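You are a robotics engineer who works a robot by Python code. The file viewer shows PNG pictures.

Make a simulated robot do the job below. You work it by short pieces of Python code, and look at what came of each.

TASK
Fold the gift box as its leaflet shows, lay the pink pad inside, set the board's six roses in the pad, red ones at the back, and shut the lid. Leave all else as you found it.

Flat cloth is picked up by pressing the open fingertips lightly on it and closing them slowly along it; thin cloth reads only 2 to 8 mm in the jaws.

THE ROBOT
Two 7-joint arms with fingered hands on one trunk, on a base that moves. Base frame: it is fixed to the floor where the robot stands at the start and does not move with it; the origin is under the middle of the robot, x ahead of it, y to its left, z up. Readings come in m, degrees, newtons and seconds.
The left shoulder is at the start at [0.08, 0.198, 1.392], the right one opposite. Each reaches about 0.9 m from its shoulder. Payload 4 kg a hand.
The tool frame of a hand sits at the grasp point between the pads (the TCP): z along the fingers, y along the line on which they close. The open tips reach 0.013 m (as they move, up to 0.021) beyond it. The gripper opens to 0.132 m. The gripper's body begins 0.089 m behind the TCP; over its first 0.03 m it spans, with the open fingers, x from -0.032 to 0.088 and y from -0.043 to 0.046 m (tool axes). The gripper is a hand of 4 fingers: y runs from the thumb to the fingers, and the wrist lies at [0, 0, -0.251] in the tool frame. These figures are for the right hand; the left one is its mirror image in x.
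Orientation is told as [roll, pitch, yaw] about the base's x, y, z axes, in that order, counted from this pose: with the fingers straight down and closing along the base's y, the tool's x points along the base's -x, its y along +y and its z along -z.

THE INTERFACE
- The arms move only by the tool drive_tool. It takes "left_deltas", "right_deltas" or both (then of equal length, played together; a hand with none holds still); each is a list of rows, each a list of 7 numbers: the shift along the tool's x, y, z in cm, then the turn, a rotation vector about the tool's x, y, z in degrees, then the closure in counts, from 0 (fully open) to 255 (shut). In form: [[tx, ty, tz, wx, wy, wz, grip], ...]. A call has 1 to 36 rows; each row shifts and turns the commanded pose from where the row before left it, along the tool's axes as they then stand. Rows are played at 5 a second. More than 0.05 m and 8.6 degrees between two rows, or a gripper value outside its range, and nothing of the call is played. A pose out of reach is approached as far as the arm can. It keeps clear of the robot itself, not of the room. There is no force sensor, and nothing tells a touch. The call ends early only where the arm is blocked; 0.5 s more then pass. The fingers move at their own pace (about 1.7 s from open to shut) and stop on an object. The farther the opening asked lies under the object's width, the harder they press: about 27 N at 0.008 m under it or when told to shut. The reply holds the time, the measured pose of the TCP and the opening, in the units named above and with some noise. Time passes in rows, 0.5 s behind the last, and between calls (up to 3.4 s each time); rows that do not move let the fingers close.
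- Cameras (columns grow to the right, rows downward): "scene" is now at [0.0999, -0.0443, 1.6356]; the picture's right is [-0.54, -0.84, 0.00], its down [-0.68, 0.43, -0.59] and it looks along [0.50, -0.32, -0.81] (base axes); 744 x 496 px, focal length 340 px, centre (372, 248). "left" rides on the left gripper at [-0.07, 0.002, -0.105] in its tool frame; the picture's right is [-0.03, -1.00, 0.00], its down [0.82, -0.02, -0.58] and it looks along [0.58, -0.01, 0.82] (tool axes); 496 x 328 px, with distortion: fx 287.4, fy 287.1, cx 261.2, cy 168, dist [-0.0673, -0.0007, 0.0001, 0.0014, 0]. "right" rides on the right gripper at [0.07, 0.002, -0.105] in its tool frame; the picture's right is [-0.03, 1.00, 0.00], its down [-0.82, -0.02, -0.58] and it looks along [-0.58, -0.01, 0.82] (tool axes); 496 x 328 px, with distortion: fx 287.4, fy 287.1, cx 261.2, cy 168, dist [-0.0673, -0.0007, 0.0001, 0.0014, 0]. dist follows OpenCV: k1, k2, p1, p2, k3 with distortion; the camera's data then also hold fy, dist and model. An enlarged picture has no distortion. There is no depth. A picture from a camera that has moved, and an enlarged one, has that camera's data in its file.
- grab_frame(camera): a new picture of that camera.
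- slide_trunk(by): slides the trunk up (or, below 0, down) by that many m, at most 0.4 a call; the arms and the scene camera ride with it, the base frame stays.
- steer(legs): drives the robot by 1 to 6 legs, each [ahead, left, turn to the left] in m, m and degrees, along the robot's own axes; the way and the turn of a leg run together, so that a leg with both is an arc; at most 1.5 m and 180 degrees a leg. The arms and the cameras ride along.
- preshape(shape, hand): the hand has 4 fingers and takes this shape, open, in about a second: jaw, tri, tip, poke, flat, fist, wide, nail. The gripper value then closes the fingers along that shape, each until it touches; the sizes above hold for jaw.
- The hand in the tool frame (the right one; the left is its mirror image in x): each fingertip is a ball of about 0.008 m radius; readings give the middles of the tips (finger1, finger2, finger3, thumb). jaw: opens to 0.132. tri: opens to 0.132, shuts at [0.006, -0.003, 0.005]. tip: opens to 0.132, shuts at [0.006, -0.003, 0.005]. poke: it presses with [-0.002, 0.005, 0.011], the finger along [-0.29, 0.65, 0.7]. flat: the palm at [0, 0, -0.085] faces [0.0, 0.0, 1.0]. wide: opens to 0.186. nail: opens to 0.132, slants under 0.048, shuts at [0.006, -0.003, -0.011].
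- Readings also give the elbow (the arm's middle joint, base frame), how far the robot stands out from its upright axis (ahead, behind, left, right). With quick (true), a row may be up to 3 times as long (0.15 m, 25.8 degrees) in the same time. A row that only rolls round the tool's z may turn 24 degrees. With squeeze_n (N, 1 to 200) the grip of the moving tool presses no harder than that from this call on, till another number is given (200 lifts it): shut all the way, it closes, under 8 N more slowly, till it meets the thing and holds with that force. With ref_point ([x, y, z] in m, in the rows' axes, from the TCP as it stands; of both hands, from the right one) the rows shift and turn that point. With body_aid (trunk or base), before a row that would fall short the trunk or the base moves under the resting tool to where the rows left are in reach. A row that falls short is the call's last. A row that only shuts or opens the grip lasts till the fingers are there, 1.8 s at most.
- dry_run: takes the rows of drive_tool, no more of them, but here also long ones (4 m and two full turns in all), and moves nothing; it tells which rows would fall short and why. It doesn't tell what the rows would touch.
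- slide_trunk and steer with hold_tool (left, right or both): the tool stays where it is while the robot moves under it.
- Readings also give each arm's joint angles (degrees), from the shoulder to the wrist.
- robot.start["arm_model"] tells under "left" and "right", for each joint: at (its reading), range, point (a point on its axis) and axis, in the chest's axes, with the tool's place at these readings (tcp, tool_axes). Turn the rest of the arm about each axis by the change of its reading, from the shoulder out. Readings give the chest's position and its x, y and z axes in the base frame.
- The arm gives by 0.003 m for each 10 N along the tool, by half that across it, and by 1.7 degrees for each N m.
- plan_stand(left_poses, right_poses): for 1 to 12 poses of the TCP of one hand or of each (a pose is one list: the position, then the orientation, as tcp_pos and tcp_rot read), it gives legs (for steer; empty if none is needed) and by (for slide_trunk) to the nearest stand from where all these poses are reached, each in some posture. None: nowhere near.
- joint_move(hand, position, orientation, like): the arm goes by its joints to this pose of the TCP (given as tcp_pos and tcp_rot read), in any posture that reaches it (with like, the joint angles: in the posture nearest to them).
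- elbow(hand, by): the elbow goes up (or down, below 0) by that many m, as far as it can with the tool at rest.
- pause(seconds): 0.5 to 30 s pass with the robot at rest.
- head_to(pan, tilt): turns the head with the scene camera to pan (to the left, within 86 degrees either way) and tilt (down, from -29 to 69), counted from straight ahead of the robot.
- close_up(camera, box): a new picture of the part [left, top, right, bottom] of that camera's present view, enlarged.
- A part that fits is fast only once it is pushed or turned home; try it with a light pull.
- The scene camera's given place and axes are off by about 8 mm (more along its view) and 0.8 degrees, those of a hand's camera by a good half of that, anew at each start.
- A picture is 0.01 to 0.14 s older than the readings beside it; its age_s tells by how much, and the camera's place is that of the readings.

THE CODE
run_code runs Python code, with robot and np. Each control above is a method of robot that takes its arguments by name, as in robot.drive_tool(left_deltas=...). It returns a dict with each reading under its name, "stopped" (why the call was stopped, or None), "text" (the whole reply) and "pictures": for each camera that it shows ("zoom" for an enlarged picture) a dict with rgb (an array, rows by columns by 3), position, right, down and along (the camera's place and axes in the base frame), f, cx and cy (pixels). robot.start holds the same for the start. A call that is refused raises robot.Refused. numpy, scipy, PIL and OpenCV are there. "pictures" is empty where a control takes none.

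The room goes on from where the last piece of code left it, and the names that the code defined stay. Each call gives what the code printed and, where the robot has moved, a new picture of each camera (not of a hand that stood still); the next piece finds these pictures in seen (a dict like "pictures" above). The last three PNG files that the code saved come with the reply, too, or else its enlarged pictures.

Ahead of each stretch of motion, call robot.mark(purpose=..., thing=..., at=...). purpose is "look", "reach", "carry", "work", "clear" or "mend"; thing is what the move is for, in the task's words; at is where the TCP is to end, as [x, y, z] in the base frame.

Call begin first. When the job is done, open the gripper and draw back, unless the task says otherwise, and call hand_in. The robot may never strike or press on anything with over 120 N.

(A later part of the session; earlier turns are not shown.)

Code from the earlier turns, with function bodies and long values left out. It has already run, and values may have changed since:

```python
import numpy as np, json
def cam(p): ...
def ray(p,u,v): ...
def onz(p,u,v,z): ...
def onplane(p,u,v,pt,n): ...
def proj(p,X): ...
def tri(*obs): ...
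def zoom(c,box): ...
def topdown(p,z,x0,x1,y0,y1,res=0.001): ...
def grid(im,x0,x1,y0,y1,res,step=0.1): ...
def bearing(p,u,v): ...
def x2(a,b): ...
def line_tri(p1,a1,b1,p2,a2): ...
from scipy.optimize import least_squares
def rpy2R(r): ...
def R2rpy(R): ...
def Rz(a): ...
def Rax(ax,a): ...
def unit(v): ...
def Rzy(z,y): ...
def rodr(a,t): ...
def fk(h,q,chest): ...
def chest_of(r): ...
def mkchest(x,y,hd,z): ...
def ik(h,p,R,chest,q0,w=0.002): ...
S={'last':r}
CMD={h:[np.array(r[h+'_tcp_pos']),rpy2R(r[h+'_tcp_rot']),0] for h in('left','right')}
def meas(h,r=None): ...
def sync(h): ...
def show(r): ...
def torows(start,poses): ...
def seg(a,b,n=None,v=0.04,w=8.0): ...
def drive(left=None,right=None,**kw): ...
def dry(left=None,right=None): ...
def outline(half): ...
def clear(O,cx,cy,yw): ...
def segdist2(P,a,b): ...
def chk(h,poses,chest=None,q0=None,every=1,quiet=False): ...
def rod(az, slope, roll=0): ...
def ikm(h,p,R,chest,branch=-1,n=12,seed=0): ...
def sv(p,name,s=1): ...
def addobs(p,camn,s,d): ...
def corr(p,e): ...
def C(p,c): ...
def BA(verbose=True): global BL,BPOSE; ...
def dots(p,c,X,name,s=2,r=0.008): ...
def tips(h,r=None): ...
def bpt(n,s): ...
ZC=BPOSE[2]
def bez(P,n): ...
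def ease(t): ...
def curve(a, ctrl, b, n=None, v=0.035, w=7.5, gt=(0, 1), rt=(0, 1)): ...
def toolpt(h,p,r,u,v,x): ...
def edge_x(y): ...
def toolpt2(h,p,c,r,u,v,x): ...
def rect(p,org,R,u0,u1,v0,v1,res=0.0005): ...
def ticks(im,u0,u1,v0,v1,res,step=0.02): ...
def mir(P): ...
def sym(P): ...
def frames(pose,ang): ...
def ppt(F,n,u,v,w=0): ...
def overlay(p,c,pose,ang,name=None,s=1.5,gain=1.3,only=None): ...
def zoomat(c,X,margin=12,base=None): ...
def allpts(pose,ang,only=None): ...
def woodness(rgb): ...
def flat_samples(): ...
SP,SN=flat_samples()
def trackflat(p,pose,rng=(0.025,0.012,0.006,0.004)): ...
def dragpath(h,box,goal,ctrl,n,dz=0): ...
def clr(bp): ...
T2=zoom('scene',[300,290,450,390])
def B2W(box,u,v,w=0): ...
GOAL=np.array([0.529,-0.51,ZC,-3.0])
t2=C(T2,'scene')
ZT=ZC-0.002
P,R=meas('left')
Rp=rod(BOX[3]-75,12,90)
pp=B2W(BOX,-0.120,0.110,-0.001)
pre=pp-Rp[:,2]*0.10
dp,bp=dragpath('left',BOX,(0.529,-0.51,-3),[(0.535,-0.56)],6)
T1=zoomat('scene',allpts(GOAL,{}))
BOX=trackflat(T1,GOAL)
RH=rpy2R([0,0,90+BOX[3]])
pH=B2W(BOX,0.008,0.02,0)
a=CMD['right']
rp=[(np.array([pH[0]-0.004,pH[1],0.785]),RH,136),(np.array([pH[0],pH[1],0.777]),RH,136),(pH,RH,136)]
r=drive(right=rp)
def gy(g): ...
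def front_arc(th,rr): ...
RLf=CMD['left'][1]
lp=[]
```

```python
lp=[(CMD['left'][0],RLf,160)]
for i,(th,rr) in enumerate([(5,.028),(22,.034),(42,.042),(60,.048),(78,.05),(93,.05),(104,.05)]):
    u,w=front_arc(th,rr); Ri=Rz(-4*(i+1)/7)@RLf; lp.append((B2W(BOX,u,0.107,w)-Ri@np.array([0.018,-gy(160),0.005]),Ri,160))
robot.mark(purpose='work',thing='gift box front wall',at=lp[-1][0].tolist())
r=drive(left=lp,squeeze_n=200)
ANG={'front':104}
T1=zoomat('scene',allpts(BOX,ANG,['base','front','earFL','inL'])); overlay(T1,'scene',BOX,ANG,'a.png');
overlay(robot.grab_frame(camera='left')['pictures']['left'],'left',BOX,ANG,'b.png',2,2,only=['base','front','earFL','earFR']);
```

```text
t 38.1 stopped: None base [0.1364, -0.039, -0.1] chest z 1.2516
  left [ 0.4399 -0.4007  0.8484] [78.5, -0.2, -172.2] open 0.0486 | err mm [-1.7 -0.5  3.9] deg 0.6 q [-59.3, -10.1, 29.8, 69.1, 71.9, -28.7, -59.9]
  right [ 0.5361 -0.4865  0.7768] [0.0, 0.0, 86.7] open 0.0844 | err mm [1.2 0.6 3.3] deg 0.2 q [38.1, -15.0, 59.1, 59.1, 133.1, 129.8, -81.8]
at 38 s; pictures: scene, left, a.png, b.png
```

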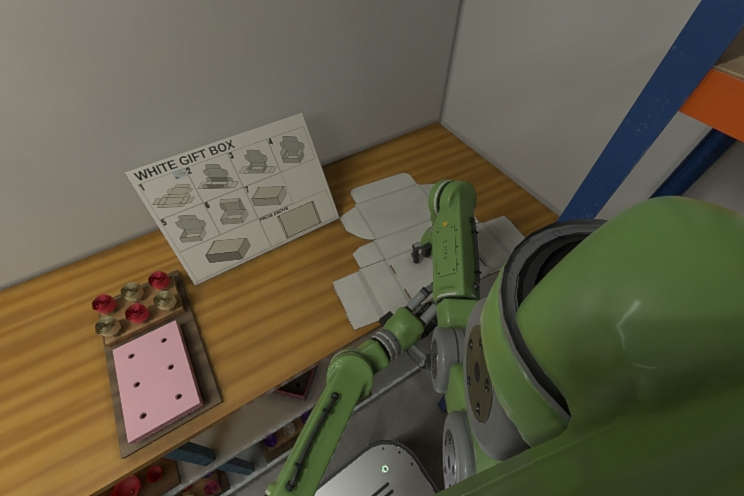

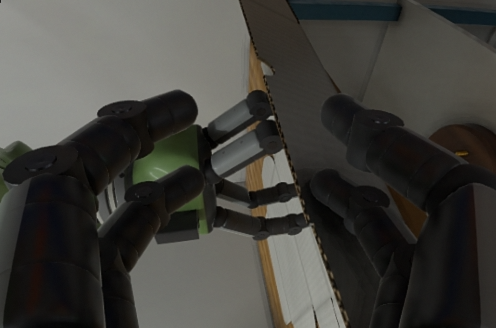

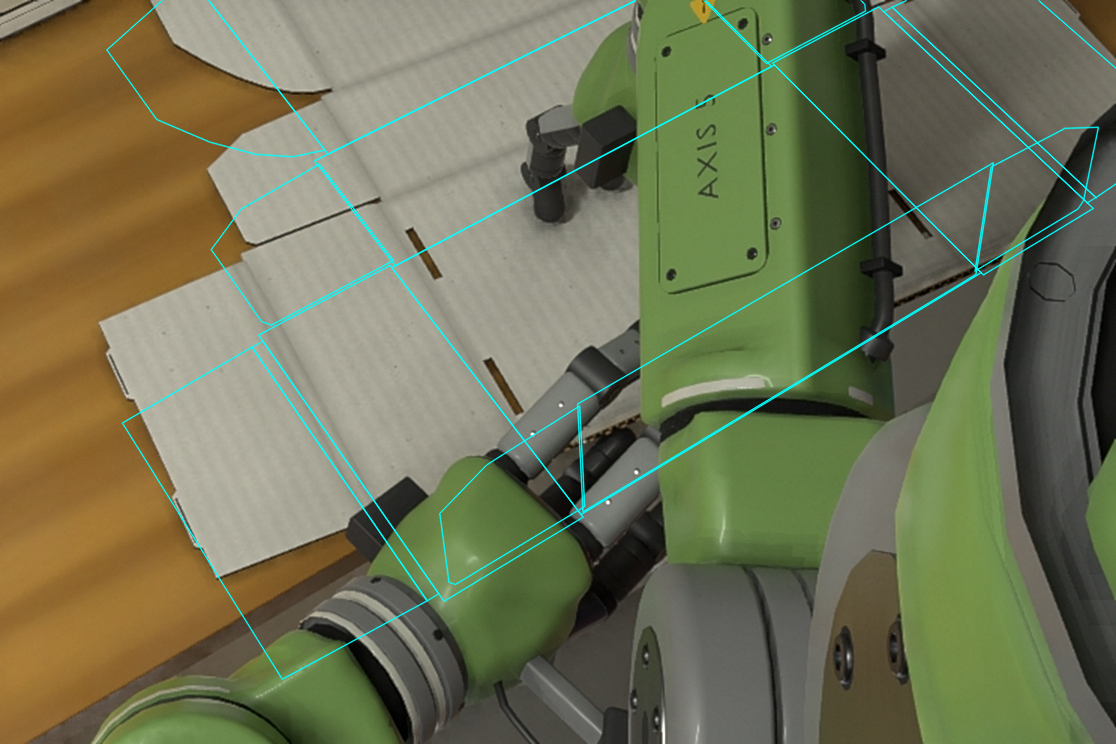

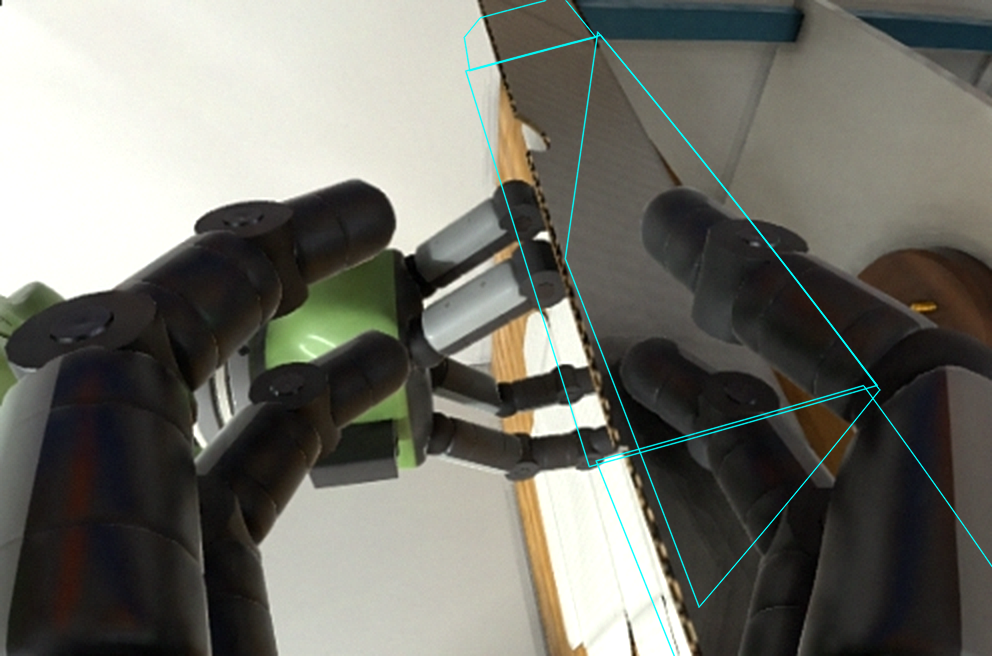

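```python
SP_all,SN_all=SP.copy(),SN.copy()
m=SP_all[:,0]>-0.076; SP,SN=SP_all[m],SN_all[m]
T3=zoomat('scene',allpts(BOX+[0.02,-0.01,0,-5],{})); BOX=trackflat(T3,BOX+[0.02,-0.005,0,-5])
lf=robot.grab_frame(camera='left')['pictures']['left']
def fitang(name,obs,pts_,pose=None,ang=None,x0=None):
    pass
def linedist(p,c,uv,A,Bq):
    o,d=ray(C(p,c),*uv); n=np.cross(d,Bq-A); return (o-A)@n/np.linalg.norm(n)
for th in range(50,100,5):
    F=frames(BOX,{'front':th}); A=ppt(F,'front',-.149,.118,-0.001);Bq=ppt(F,'front',-.149,-.118,-0.001)
    print(th,[round(1000*linedist(lf,'left',uv,A,Bq),1) for uv in[(258,57),(300,195)]],round(1000*linedist(T1,'scene',(930/1.5,293/1.5),A,Bq),1))
rf=robot.grab_frame(camera='right')['pictures']['right']; sv(rf,'c.png',1.5)
print(S['last']['left_fingertips'],S['last']['right_fingertips'])
print([np.round(Rz(-BOX[3])@(t-BOX[:3]),3) for t in tips('left')],[np.round(Rz(-BOX[3])@(t-BOX[:3]),3) for t in tips('right')])
overlay(T3,'scene',BOX,{'front':70},'a.png');overlay(lf,'left',BOX,{'front':70},'b.png',2,2,only=['base','front','earFL','earFR']);
```

```text
track [ 0.5469 -0.5138  0.7619 -9.824 ] 152 res mm 0.47
50 [np.float64(-15.5), np.float64(-16.1)] -17.2
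55 [np.float64(-10.1), np.float64(-10.8)] -11.1
60 [np.float64(-5.1), np.float64(-5.8)] -4.8
65 [np.float64(-0.4), np.float64(-1.1)] 1.5
70 [np.float64(3.9), np.float64(3.2)] 7.9
75 [np.float64(7.8), np.float64(7.0)] 14.2
80 [np.float64(11.2), np.float64(10.4)] 20.5
85 [np.float64(14.1), np.float64(13.3)] 26.7
90 [np.float64(16.6), np.float64(15.7)] 32.7
95 [np.float64(18.5), np.float64(17.5)] 38.5
[[-0.0175, 0.0319, 0.0045], [0.0175, 0.0322, 0.0052], [0.0184, -0.033, 0.0053], [-0.0184, -0.0337, 0.0045]] [[0.0183, 0.0505, 0.0048], [-0.0184, 0.048, 0.0044], [-0.0178, -0.0508, 0.0051], [0.0186, -0.0511, 0.0039]]
[array([-0.138,  0.078,  0.117]), array([-0.104,  0.088,  0.117]), array([-0.108,  0.1  ,  0.053]), array([-0.143,  0.09 ,  0.053])] [array([-0.063,  0.001,  0.01 ]), array([-0.065,  0.038,  0.011]), array([0.033, 0.049, 0.01 ]), array([0.038, 0.012, 0.011])]
at 38 s; pictures: c.png, a.png, b.png
```

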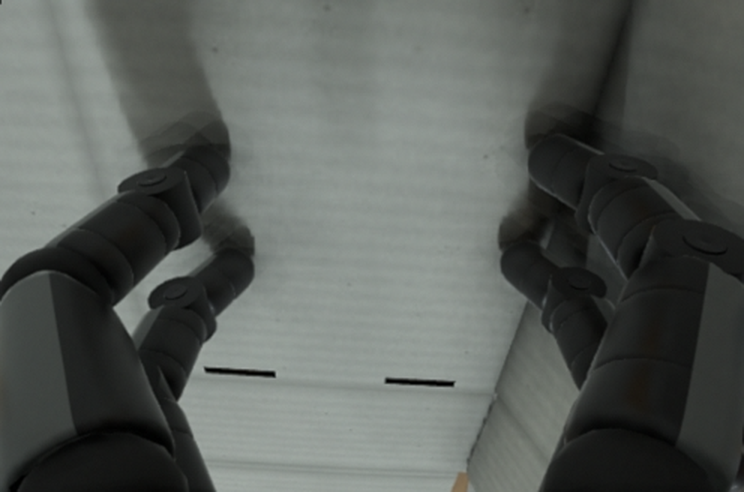

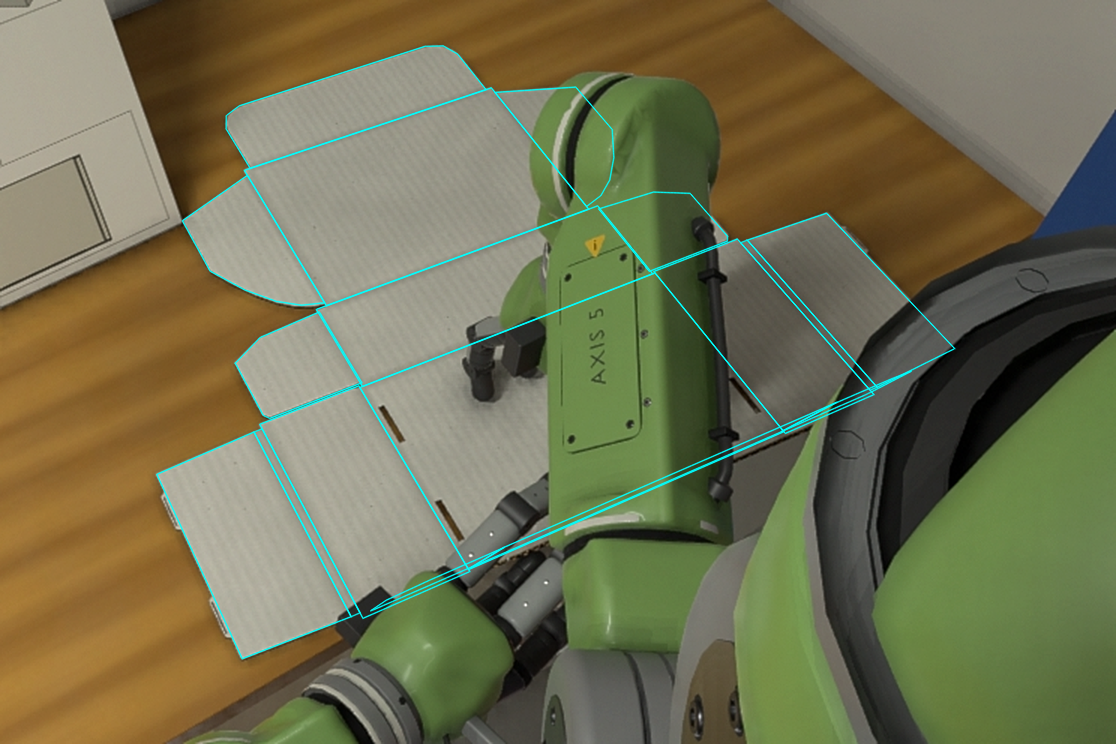

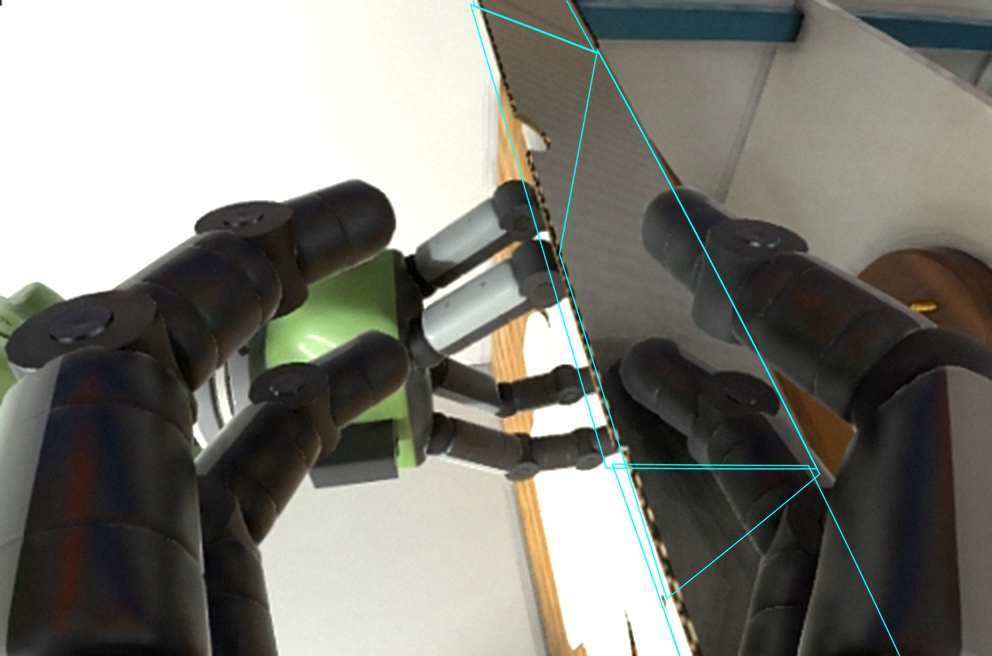

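```python
def front_pinch(box,th,rr=0.046,vv=0.106,inpl=18,outpl=6,g=255):
    R0_=rod(-90+inpl,outpl,90); Rh=Rax([0,1,0],th); c=np.array([-.076,0,-0.001])
    p=c+Rh@np.array([-rr,vv,0]); Rb=Rz(box[3])
    return (np.array(box[:3])+Rb@p,Rb@Rh@R0_,g)
a=CMD['left']; b=front_pinch(BOX,50,g=160)
lp=curve(a,[],b,n=7)
for p,R,g in lp[::2]: print([np.round(Rz(-BOX[3])@(p+R@np.array(t)-BOX[:3]),3) for t in[(0.018,-0.033,0.005),(-0.018,0.033,0.005)]])
o=chk('left',lp+[front_pinch(GOAL,t) for t in(50,70,90,115)],every=1)
a=CMD['right']; rp=[a,a,a,(a[0]+[0,0,0.006],a[1],a[2])]
```

```text
[array([-0.109,  0.102,  0.043]), array([-0.131,  0.079,  0.111])]
[array([-0.112,  0.105,  0.025]), array([-0.117,  0.083,  0.097])]
[array([-0.115,  0.108,  0.009]), array([-0.103,  0.089,  0.08 ])]
[array([-0.12 ,  0.11 , -0.001]), array([-0.09 ,  0.092,  0.066])]
0 [ 0.444 -0.399  0.84 ] q [-58  -9  31  66  72 -32 -52] e 0.0mm 0.0 post 0.129 dq 8 elbow [0.25 0.1  0.94] wr [ 0.41 -0.16  0.9 ]
1 [ 0.446 -0.398  0.833] q [-57  -9  32  64  74 -34 -46] e 0.0mm 0.0 post 0.132 dq 6 elbow [0.26 0.1  0.95] wr [ 0.42 -0.16  0.9 ]
2 [ 0.45  -0.397  0.825] q [-56  -8  33  62  76 -37 -41] e 0.0mm 0.0 post 0.135 dq 5 elbow [0.26 0.09 0.95] wr [ 0.43 -0.16  0.89]
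3 [ 0.453 -0.395  0.816] q [-54  -7  33  59  79 -40 -36] e 0.0mm 0.0 post 0.139 dq 5 elbow [0.27 0.09 0.95] wr [ 0.44 -0.15  0.89]
4 [ 0.456 -0.394  0.808] q [-53  -5  32  57  81 -43 -31] e 0.0mm 0.0 post 0.142 dq 5 elbow [0.27 0.09 0.95] wr [ 0.45 -0.15  0.88]
5 [ 0.459 -0.392  0.801] q [-52  -4  32  54  84 -46 -26] e 0.0mm 0.0 post 0.145 dq 5 elbow [0.28 0.08 0.95] wr [ 0.46 -0.15  0.88]
6 [ 0.461 -0.391  0.796] q [-51  -2  32  51  86 -48 -21] e 0.0mm 0.0 post 0.147 dq 5 elbow [0.29 0.08 0.96] wr [ 0.47 -0.15  0.87]
7 [ 0.429 -0.399  0.796] q [-59 -10  37  55  77 -32 -16] e 0.0mm 0.0 post 0.119 dq 16 elbow [0.26 0.09 0.95] wr [ 0.41 -0.16  0.87]
8 [ 0.443 -0.399  0.804] q [-54  -7  41  48  82 -45   3] e 0.0mm 0.0 post 0.129 dq 19 elbow [0.28 0.08 0.97] wr [ 0.45 -0.16  0.89]
9 [ 0.459 -0.4    0.807] q [-49   0  40  39  91 -57  18] e 0.0mm 0.0 post 0.140 dq 15 elbow [0.31 0.06 0.98] wr [ 0.5  -0.16  0.88]
10 [ 0.478 -0.401  0.803] q [-45  15  30  26 104 -69  32] e 0.0mm 0.0 post 0.155 dq 15 elbow [0.35 0.03 1.  ] wr [ 0.55 -0.17  0.86]
at 38 s; pictures: none, as the robot has not moved
```

```python
robot.mark(purpose='mend',thing='gift box front wall',at=lp[-1][0].tolist())
r=drive(left=lp,right=rp)
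T3=zoomat('scene',allpts(BOX,{})); BOX=trackflat(T3,BOX)
lf=robot.grab_frame(camera='left')['pictures']['left']
overlay(T3,'scene',BOX,{'front':50},'a.png');overlay(lf,'left',BOX,{'front':50},'b.png',2,2,only=['base','front','earFL','earFR']);
```

```text
t 40.0 stopped: None base [0.1364, -0.0391, -0.1] chest z 1.2533
  left [ 0.4608 -0.3931  0.7951] [63.5, -46.7, -163.0] open 0.0486 | err mm [-0.1 -1.7 -1. ] deg 0.3 q [-50.8, -3.4, 32.2, 52.5, 85.9, -48.6, -20.9]
  right [ 0.5352 -0.4873  0.7787] [0.0, 0.0, 86.9] open 0.0877 | err mm [ 0.3 -0.2 -0.8] deg 0.0 q [38.2, -15.8, 59.7, 59.7, 132.9, 130.1, -82.2]
track [  0.5473  -0.5135   0.7619 -10.3879] 140 res mm 0.33
at 40 s; pictures: scene, right, left, a.png, b.png
```

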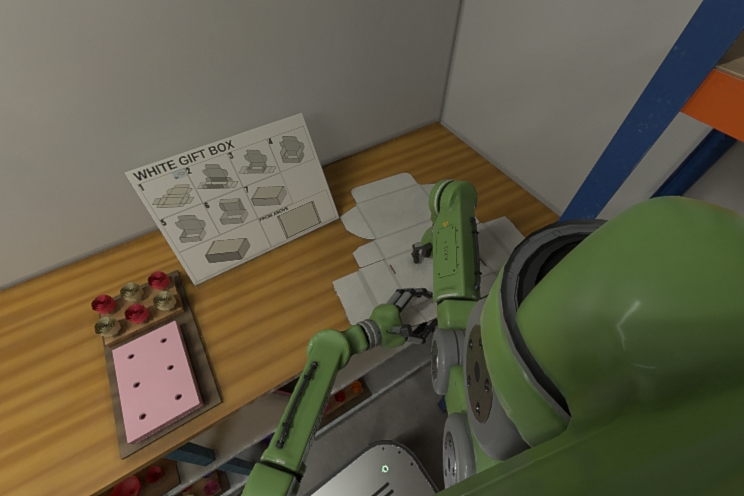

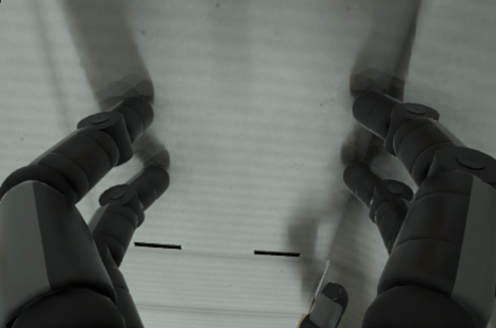

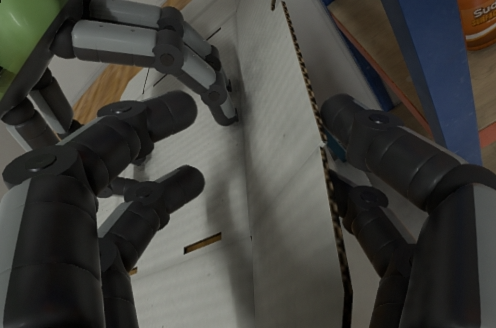

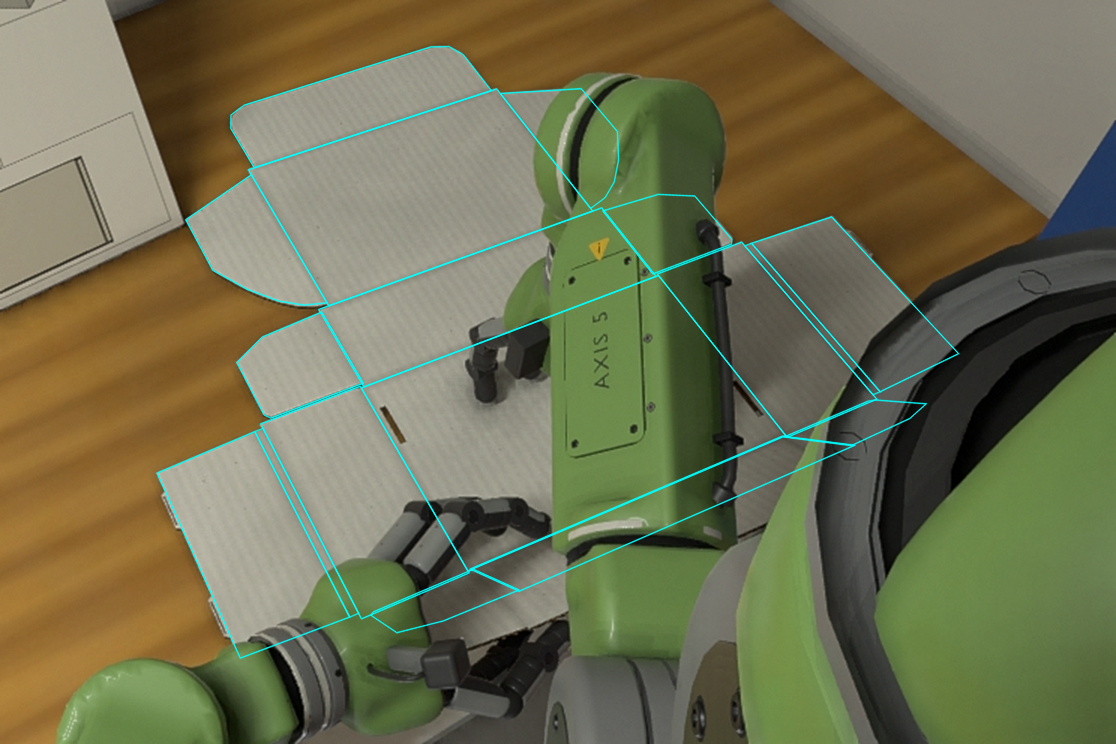

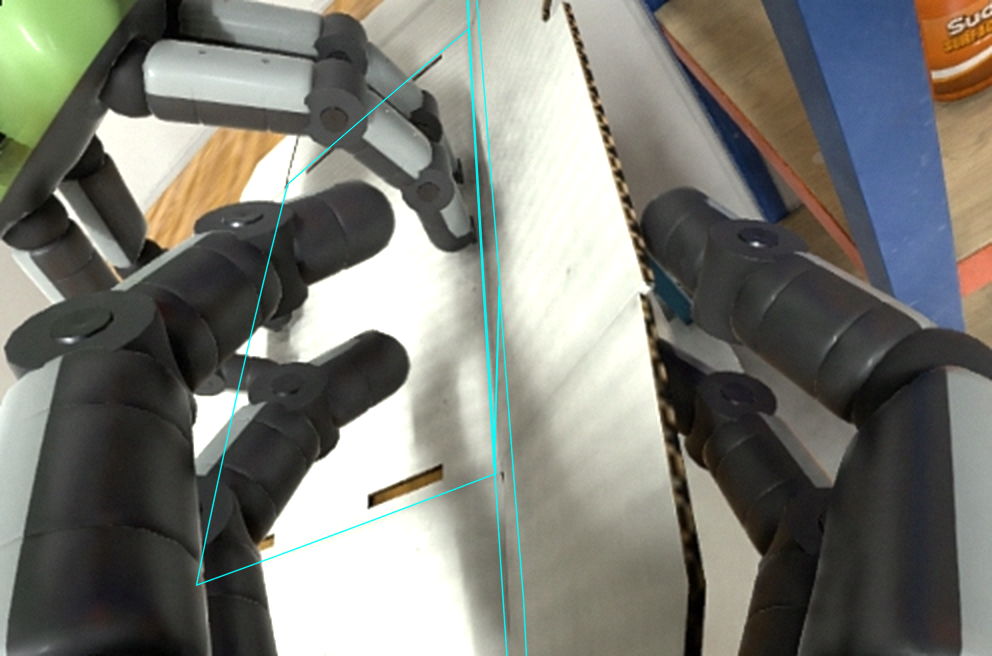

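```python
def fit(obs,free,pose=None,ang=None,verbose=True):
    """obs: (pic,cam,(u,v),panel,A[,B]) point or line in flat coords; free: names of angles and of x,y,z,yaw,roll,pitch"""
    pose=list(BOX if pose is None else pose); pose=np.array(pose+[0]*(6-len(pose)),float); ang=dict(ANG if ang is None else ang)
    idx={'x':0,'y':1,'z':2,'yaw':3,'roll':4,'pitch':5}; rays=[ray(C(o[0],o[1]),*o[2]) for o in obs]
    def unpack(x):
        P=pose.copy(); A=dict(ang)
        for n,v in zip(free,x):
            if n in idx: P[idx[n]]=v/1000 if idx[n]<3 else v
            else: A[n]=v
        return P,A
    def f(x):
        P,A=unpack(x); F=frames(P,A); out=[]
        for o,(c,d) in zip(obs,rays):
            a=ppt(F,o[3],*o[4],-0.001)
            if len(o)>5:
                b=ppt(F,o[3],*o[5],-0.001); n=np.cross(d,b-a); out.append((c-a)@n/np.linalg.norm(n))
            else:
                e1=unit(np.cross(d,[0.3,0.2,1])); e2=np.cross(d,e1); out+=[(a-c)@e1,(a-c)@e2]
        return np.r_[np.array(out)*1000,(x-x0)*0.003]
    x0=np.array([(pose[idx[n]]*(1000 if idx[n]<3 else 1)) if n in idx else ang.get(n,0) for n in free],float)
    s=least_squares(f,x0); P,A=unpack(s.x)
    if verbose: print(dict(zip(free,np.round(s.x,1))),'res mm',np.round(s.fun[:-len(free)],1))
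    return P,A
FT=((-.149,.118),(-.149,-.118))
P_,A_=fit([(lf,'left',(300,57),'front',*FT),(lf,'left',(318,125),'front',*FT),(T3,'scene',(755/1.5,528/1.5),'front',*FT)],['front'],ang={'front':30})
F=frames(BOX,A_); print([np.round(F['front'][0].T@(t-F['front'][1]),4) for t in tips('left')])
Z1=zoom('left',[270,70,420,230]); sv(Z1,'a.png',2)
```

```text
{'front': np.float64(30.8)} res mm [ 0.9  0.3 -1.1]
[array([-0.123 ,  0.09  ,  0.0468]), array([-0.0905,  0.1009,  0.0365]), array([-0.1137,  0.1085, -0.024 ]), array([-0.1473,  0.096 , -0.0138])]
at 40 s; pictures: a.png
```

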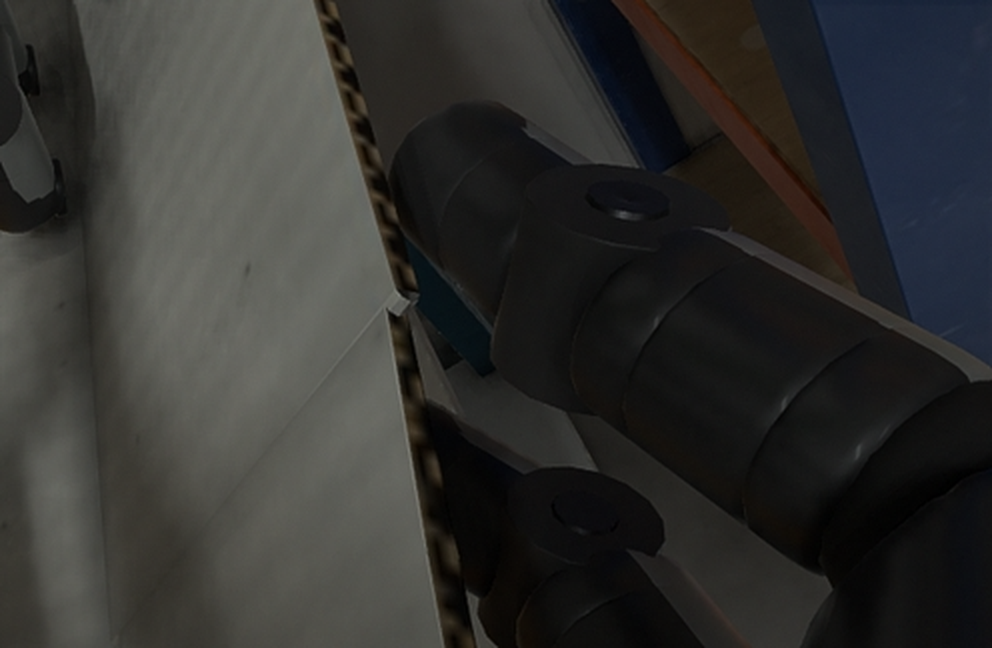

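```python
ANG={'front':31}
b=front_pinch(BOX,33,g=215)
lp=seg(CMD['left'],b,n=3)+[(b[0],b[1],255)]
a=CMD['right']; pRw=np.array([0.60,-0.54,0.89])
rp=curve(a,[a[0]+[0.0,0,0.07]],(pRw,a[1],136),n=4)
chk('right',rp,every=3)
robot.mark(purpose='mend',thing='gift box front wall',at=b[0].tolist())
r=drive(left=lp,right=rp); print(r['left_fingertips'])
lf=robot.grab_frame(camera='left')['pictures']['left']
T3=zoomat('scene',allpts(BOX,{})); BOX=trackflat(T3,BOX)
overlay(T3,'scene',BOX,{'front':33},'a.png');overlay(lf,'left',BOX,{'front':33},'b.png',2,2,only=['base','front','earFL','earFR']);
print('leaflet corner',onz(C(T3,'scene'),*proj(C(T3,'scene'),[0.8415,-0.3875,0.761])[0],0.761),proj(C(T3,'scene'),[0.8415,-0.3875,0.761])*1.5)
```

```text
0 [ 0.538 -0.49   0.809] q [ 38 -16  65  58 129 135 -86] e 0.0mm 0.0 post 0.115 dq 5 elbow [ 0.3  -0.3   1.01] wr [ 0.54 -0.49  1.06]
3 [ 0.6  -0.54  0.89] q [ 38   6  65  39 123 144 -92] e 0.0mm 0.0 post 0.114 dq 8 elbow [ 0.37 -0.35  1.07] wr [ 0.6  -0.54  1.14]
t 41.4 stopped: None base [0.1364, -0.0391, -0.1] chest z 1.2533
  left [ 0.4517 -0.3886  0.7866] [72.5, -31.1, -169.0] open 0.0131 | err mm [-2.  -0.   0.7] deg 0.2 q [-53.3, -3.6, 24.7, 58.6, 89.0, -39.9, -44.1]
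  right [ 0.5998 -0.5405  0.8897] [0.0, 0.0, 86.8] open 0.0877 | err mm [-0.2 -0.5 -0.3] deg 0.1 q [38.3, 5.4, 67.3, 37.7, 123.8, 142.9, -91.4]
[[-0.018, 0.0166, 0.0054], [0.019, 0.0139, 0.0059], [0.0185, -0.0158, 0.0054], [-0.0176, -0.0147, 0.0052]]
track [  0.5473  -0.5131   0.7619 -10.3959] 140 res mm 0.47
leaflet corner [ 0.8415 -0.3875  0.761 ] [[181.8194 225.5536]]
at 42 s; pictures: scene, right, left, a.png, b.png
```

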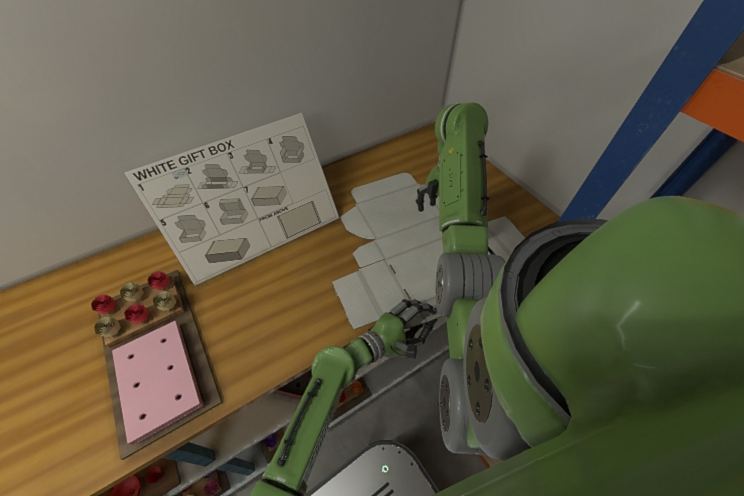

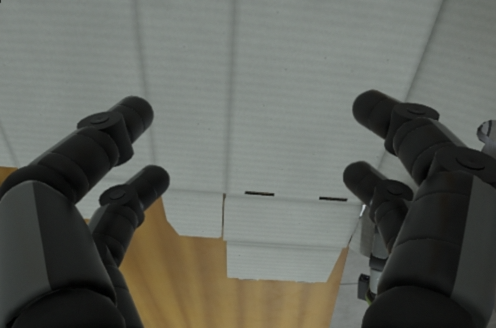

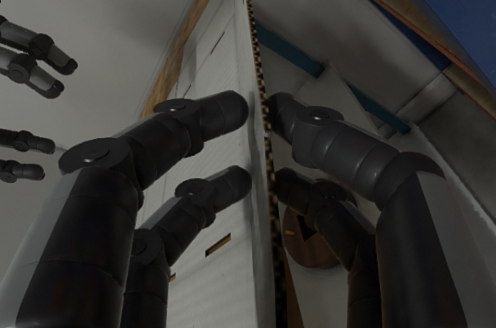

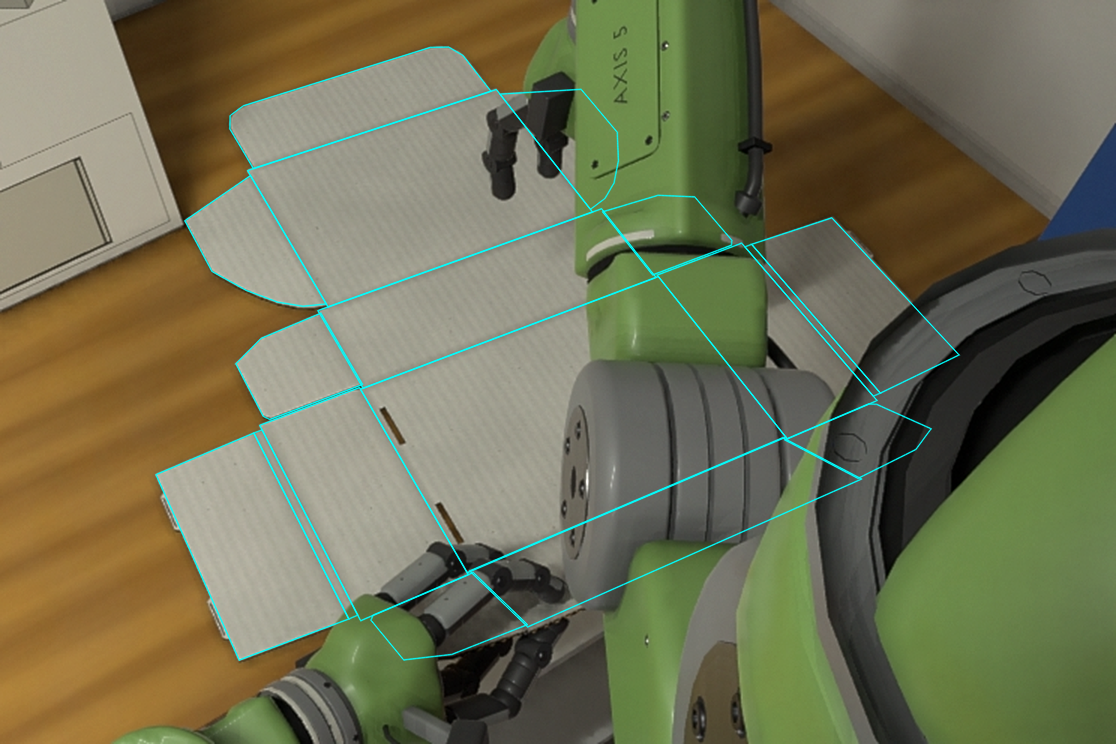

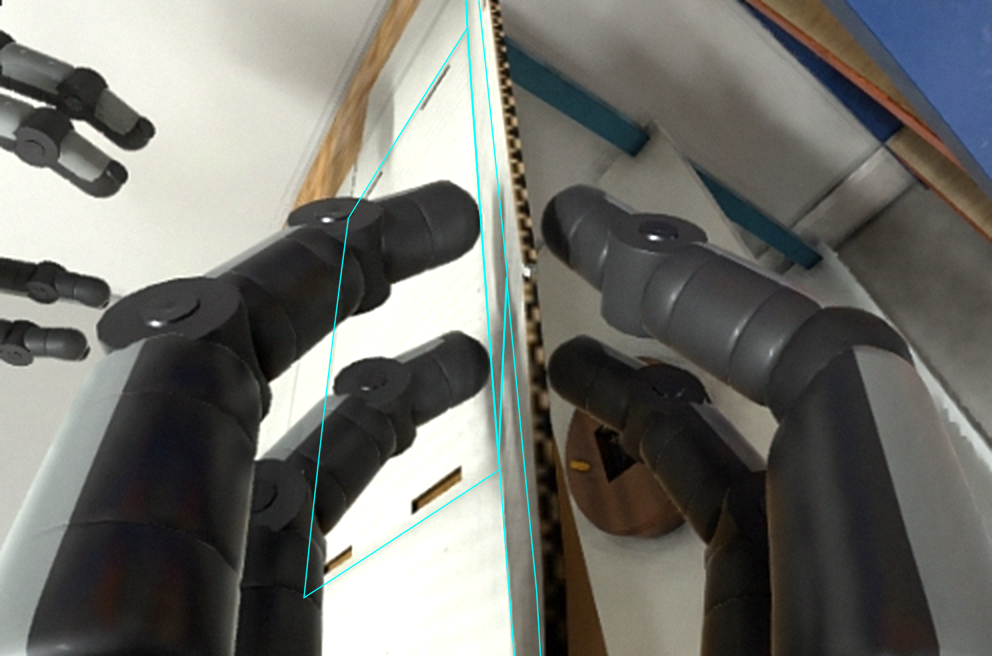

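```python
def outp(th): return np.interp(th,[33,85,130,150],[6,6,-20,-30])
def boxlerp(a,b,t): return np.array(a[:4])*(1-t)+np.array(b[:4])*t
G2=np.array([0.522,-0.51,ZC,-3.0])
ths=np.linspace(33,100,10)[1:]; lp=[]
for i,th in enumerate(ths):
    bx=boxlerp(BOX,G2,min(1,(i+1)/7)); lp.append(front_pinch(bx,th,outpl=outp(th)))
def steps(start,poses):
    rw=np.array(torows(start,poses)); print('max step cm %.1f deg %.1f'%(np.linalg.norm(rw[:,:3],axis=1).max(),np.linalg.norm(rw[:,3:6],axis=1).max()))
steps(CMD['left'],lp)
o=chk('left',lp+[front_pinch(G2,t,outpl=outp(t)) for t in(115,130,145)],every=2)
robot.mark(purpose='work',thing='gift box front wall',at=lp[-1][0].tolist())
r=drive(left=lp); print(r['left_fingertips'])
lf=robot.grab_frame(camera='left')['pictures']['left']
T3=zoomat('scene',allpts(G2,{})); BOX=trackflat(T3,G2)
overlay(T3,'scene',BOX,{'front':100},'a.png');overlay(lf,'left',BOX,{'front':100},'b.png',2,2,only=['base','front','earFL','earFR']);
```

```text
max step cm 0.6 deg 7.5
0 [ 0.451 -0.39   0.791] q [-53  -4  28  57  86 -42 -33] e 0.0mm 0.0 post 0.141 dq 11 elbow [0.27 0.09 0.95] wr [ 0.45 -0.15  0.86]
2 [ 0.448 -0.394  0.799] q [-53  -5  34  53  83 -46 -13] e 0.0mm 0.0 post 0.136 dq 9 elbow [0.28 0.08 0.96] wr [ 0.46 -0.16  0.88]
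4 [ 0.447 -0.397  0.804] q [-52  -5  37  49  84 -50   3] e 0.0mm 0.0 post 0.133 dq 8 elbow [0.28 0.07 0.96] wr [ 0.47 -0.16  0.89]
6 [ 0.448 -0.4    0.807] q [-51  -3  39  45  88 -54  16] e 0.0mm 0.0 post 0.132 dq 6 elbow [0.29 0.07 0.97] wr [ 0.48 -0.16  0.89]
8 [ 0.46  -0.401  0.806] q [-51  -5  42  43  87 -48  28] e 0.0mm 0.0 post 0.141 dq 6 elbow [0.29 0.07 0.97] wr [ 0.47 -0.16  0.88]
10 [ 0.481 -0.402  0.796] q [-53  -7  55  30  72 -43  64] e 0.0mm 0.0 post 0.158 dq 20 elbow [0.3  0.06 1.  ] wr [ 0.47 -0.18  0.91]
11 [ 0.489 -0.402  0.787] q [-52  -3  59  21  66 -47  83] e 0.0mm 0.0 post 0.164 dq 19 elbow [0.31 0.04 1.02] wr [ 0.49 -0.19  0.92]
t 43.9 stopped: None base [0.1364, -0.0391, -0.1] chest z 1.2533
  left [ 0.4584 -0.4008  0.8068] [-26.1, -69.9, -66.3] open 0.0015 | err mm [-1.2 -0.2  0.6] deg 0.8 q [-51.4, -5.2, 41.2, 44.7, 86.0, -48.6, 28.1]
  right [ 0.5997 -0.5401  0.8891] [0.1, 0.1, 86.9] open 0.0877 | err mm [-0.3 -0.1 -0.9] deg 0.1 q [38.3, 5.3, 67.2, 37.9, 123.9, 142.8, -91.3]
[[-0.0176, 0.0039, 0.004], [0.018, 0.0088, 0.0049], [0.019, -0.0037, 0.0038], [-0.018, -0.0088, 0.0046]]
track [ 0.5238 -0.5114  0.7619 -5.2206] 126 res mm 0.31
at 44 s; pictures: scene, left, a.png, b.png
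```

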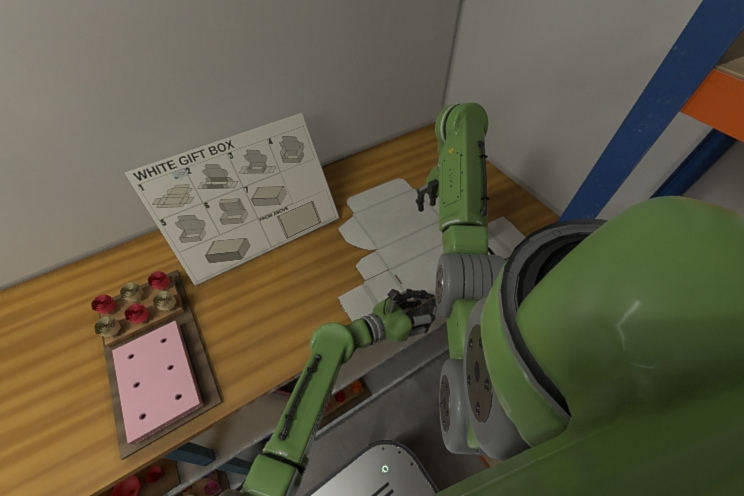

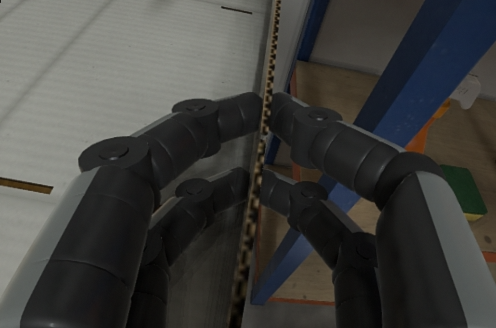

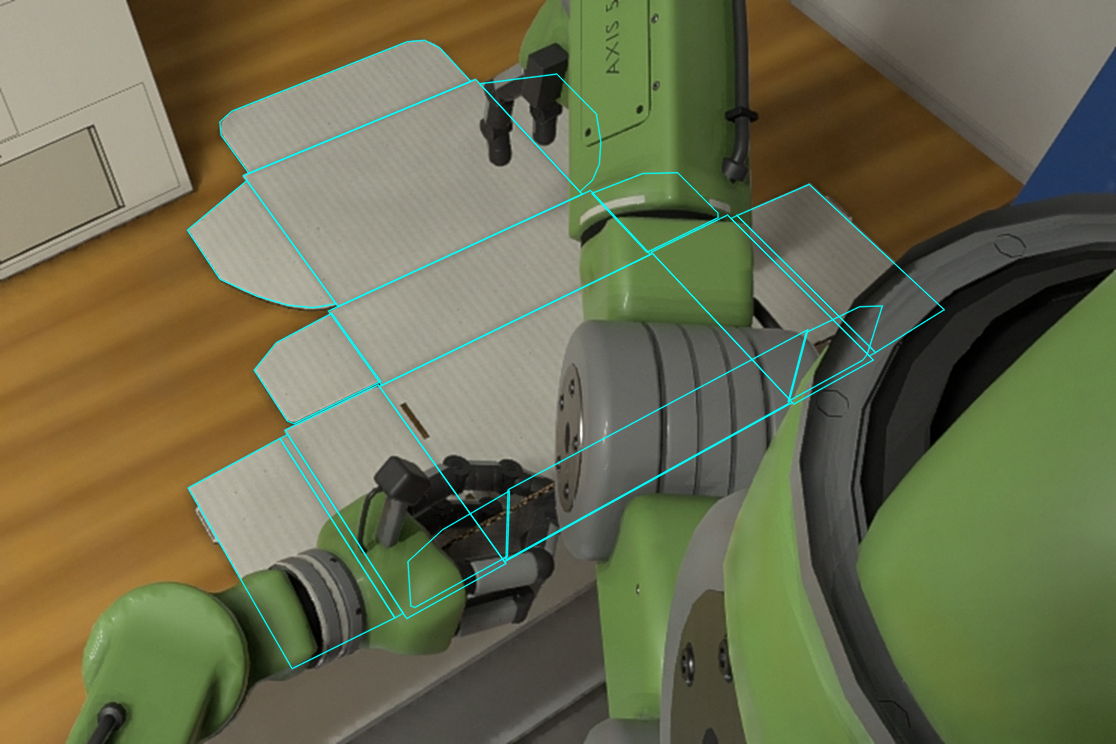

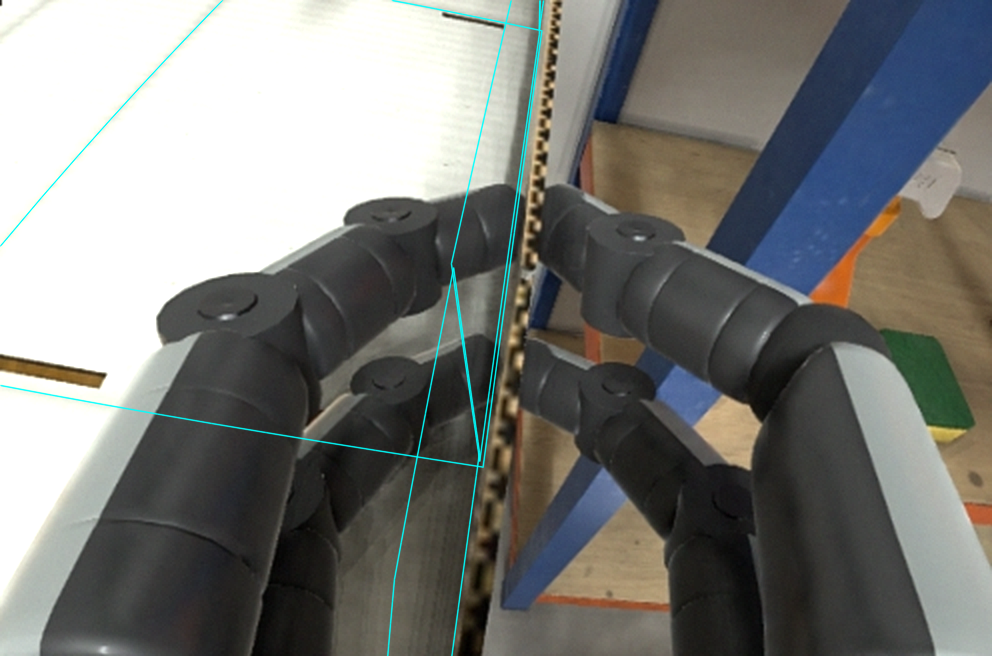

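```python
def hand_spheres(h,yt):
    ys=[0.005,0.052,0.074,0.101]; I=lambda a: np.interp(yt,ys,a)
    J=[(yt,I([.004,.005,.005,-.012]),.0085),(I([.018,.055,.071,.085]),I([-.0175,-.017,-.0196,-.032]),.011),(I([.034,.054,.058,.064]),I([-.0455,-.048,-.050,-.057]),.0125),(.033,-.09,.012)]
    out=[]
    for sx in(-.018,.018):
        for sy in(-1,1):
            for a,b in zip(J,J[1:]):
                for t in(0,.33,.66): out.append([sx,sy*(a[0]+(b[0]-a[0])*t),a[1]+(b[1]-a[1])*t,a[2] if t==0 else 0.0105])
    for x in(-.02,0,.02):
        for y in(-.031,0,.031):
            for z in(-.102,-.125): out.append([x,y,z,.015])
    k=1 if h=='right' else -1
    for y in(-.008,.008):
        for z in(-.11,-.133): out.append([-k*.04,y,z,.007])
    out+=[[k*.072,0,-.108,.02],[k*.05,0,-.12,.01],[0,0,-.15,.036],[0,0,-.18,.036],[0,0,-.21,.045],[0,0,-.251,.06]]
    return np.array(out)
def hand_world(h,pose,yt=None):
    H=hand_spheres(h,gy(pose[2])-0.002 if yt is None else yt); return pose[0]+H[:,:3]@pose[1].T,H[:,3],H
def lowest(h,pose,yt=None):
    X,rr,H=hand_world(h,pose,yt); k=np.argmin(X[:,2]-rr); return round(X[k,2]-rr[k]-ZC,4),H[k,:3]
P_,A_=fit([(lf,'left',(276,10),'front',*FT),(lf,'left',(266,110),'front',*FT)],['front'],ang={'front':90})
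def front_pinch2(box,th,lag,outpl,rr=0.046,g=255):
    a=front_pinch(box,th,rr=rr,outpl=outpl,g=g); b=front_pinch(box,th+lag,rr=rr,outpl=outpl,g=g); return (a[0],b[1],g)
for th in(110,120,130,135):
    print(th,[ (op,lowest('left',front_pinch2(BOX,th,9,op))) for op in(-15,-25,-32)])
print([np.round(frames(BOX,A_)['front'][0].T@(t-frames(BOX,A_)['front'][1]),4) for t in tips('left')])
```

```text
{'front': np.float64(91.7)} res mm [-0.3  0.3]
110 [(-15, (np.float64(0.0139), array([ 0.018 ,  0.0102, -0.0031]))), (-25, (np.float64(0.0148), array([ 0.018 ,  0.0102, -0.0031]))), (-32, (np.float64(0.0152), array([0.018, 0.006, 0.004])))]
120 [(-15, (np.float64(0.0107), array([ 0.018 ,  0.0102, -0.0031]))), (-25, (np.float64(0.0117), array([ 0.018 ,  0.0102, -0.0031]))), (-32, (np.float64(0.0124), array([0.018, 0.006, 0.004])))]
130 [(-15, (np.float64(0.005), array([ 0.018 ,  0.0344, -0.0456]))), (-25, (np.float64(0.0079), array([ 0.018 ,  0.0102, -0.0031]))), (-32, (np.float64(0.0088), array([ 0.018 ,  0.0102, -0.0031])))]
135 [(-15, (np.float64(0.0012), array([ 0.018 ,  0.0344, -0.0456]))), (-25, (np.float64(0.0058), array([ 0.018 ,  0.0102, -0.0031]))), (-32, (np.float64(0.0067), array([ 0.018 ,  0.0102, -0.0031])))]
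[array([-0.1368,  0.0954,  0.0049]), array([-0.1023,  0.1056,  0.0048]), array([-0.1033,  0.106 , -0.0077]), array([-0.1386,  0.0938, -0.0076])]
at 44 s; pictures: none, as the robot has not moved
```

```python
G2=BOX.copy(); G2[3]=-4.0; G2[0]=0.523
lp=[front_pinch2(G2,th,9,op) for th,op in[(97,-6),(103,-10),(109,-13),(115,-16),(120,-19),(125,-22),(130,-24)]]
steps(CMD['left'],lp)
robot.mark(purpose='work',thing='gift box front wall',at=lp[-1][0].tolist())
r=drive(left=lp); print(r['left_fingertips'])
lf=robot.grab_frame(camera='left')['pictures']['left']
T3=zoomat('scene',allpts(G2,{})); BOX=trackflat(T3,G2)
overlay(T3,'scene',BOX,{'front':130},'a.png');overlay(lf,'left',BOX,{'front':130},'b.png',2,1.5,only=['base','front','earFL','earFR']);
```

```text
max step cm 0.5 deg 6.1
t 45.8 stopped: None base [0.1364, -0.0391, -0.1] chest z 1.2533
  left [ 0.483  -0.4015  0.7968] [-51.6, -38.9, -27.1] open 0.0021 | err mm [-1.1  0.9  0.7] deg 0.6 q [-51.9, -5.7, 56.5, 29.4, 69.3, -47.5, 76.2]
  right [ 0.5997 -0.5402  0.889 ] [0.1, 0.1, 86.9] open 0.0877 | err mm [-0.3 -0.2 -1. ] deg 0.1 q [38.3, 5.3, 67.2, 37.9, 123.9, 142.7, -91.3]
[[-0.018, 0.006, 0.0048], [0.0182, 0.0104, 0.0056], [0.019, -0.0037, 0.0038], [-0.0182, -0.0063, 0.0027]]
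track [ 0.523  -0.5095  0.7619 -4.074 ] 122 res mm 0.37
at 46 s; pictures: scene, left, a.png, b.png
```

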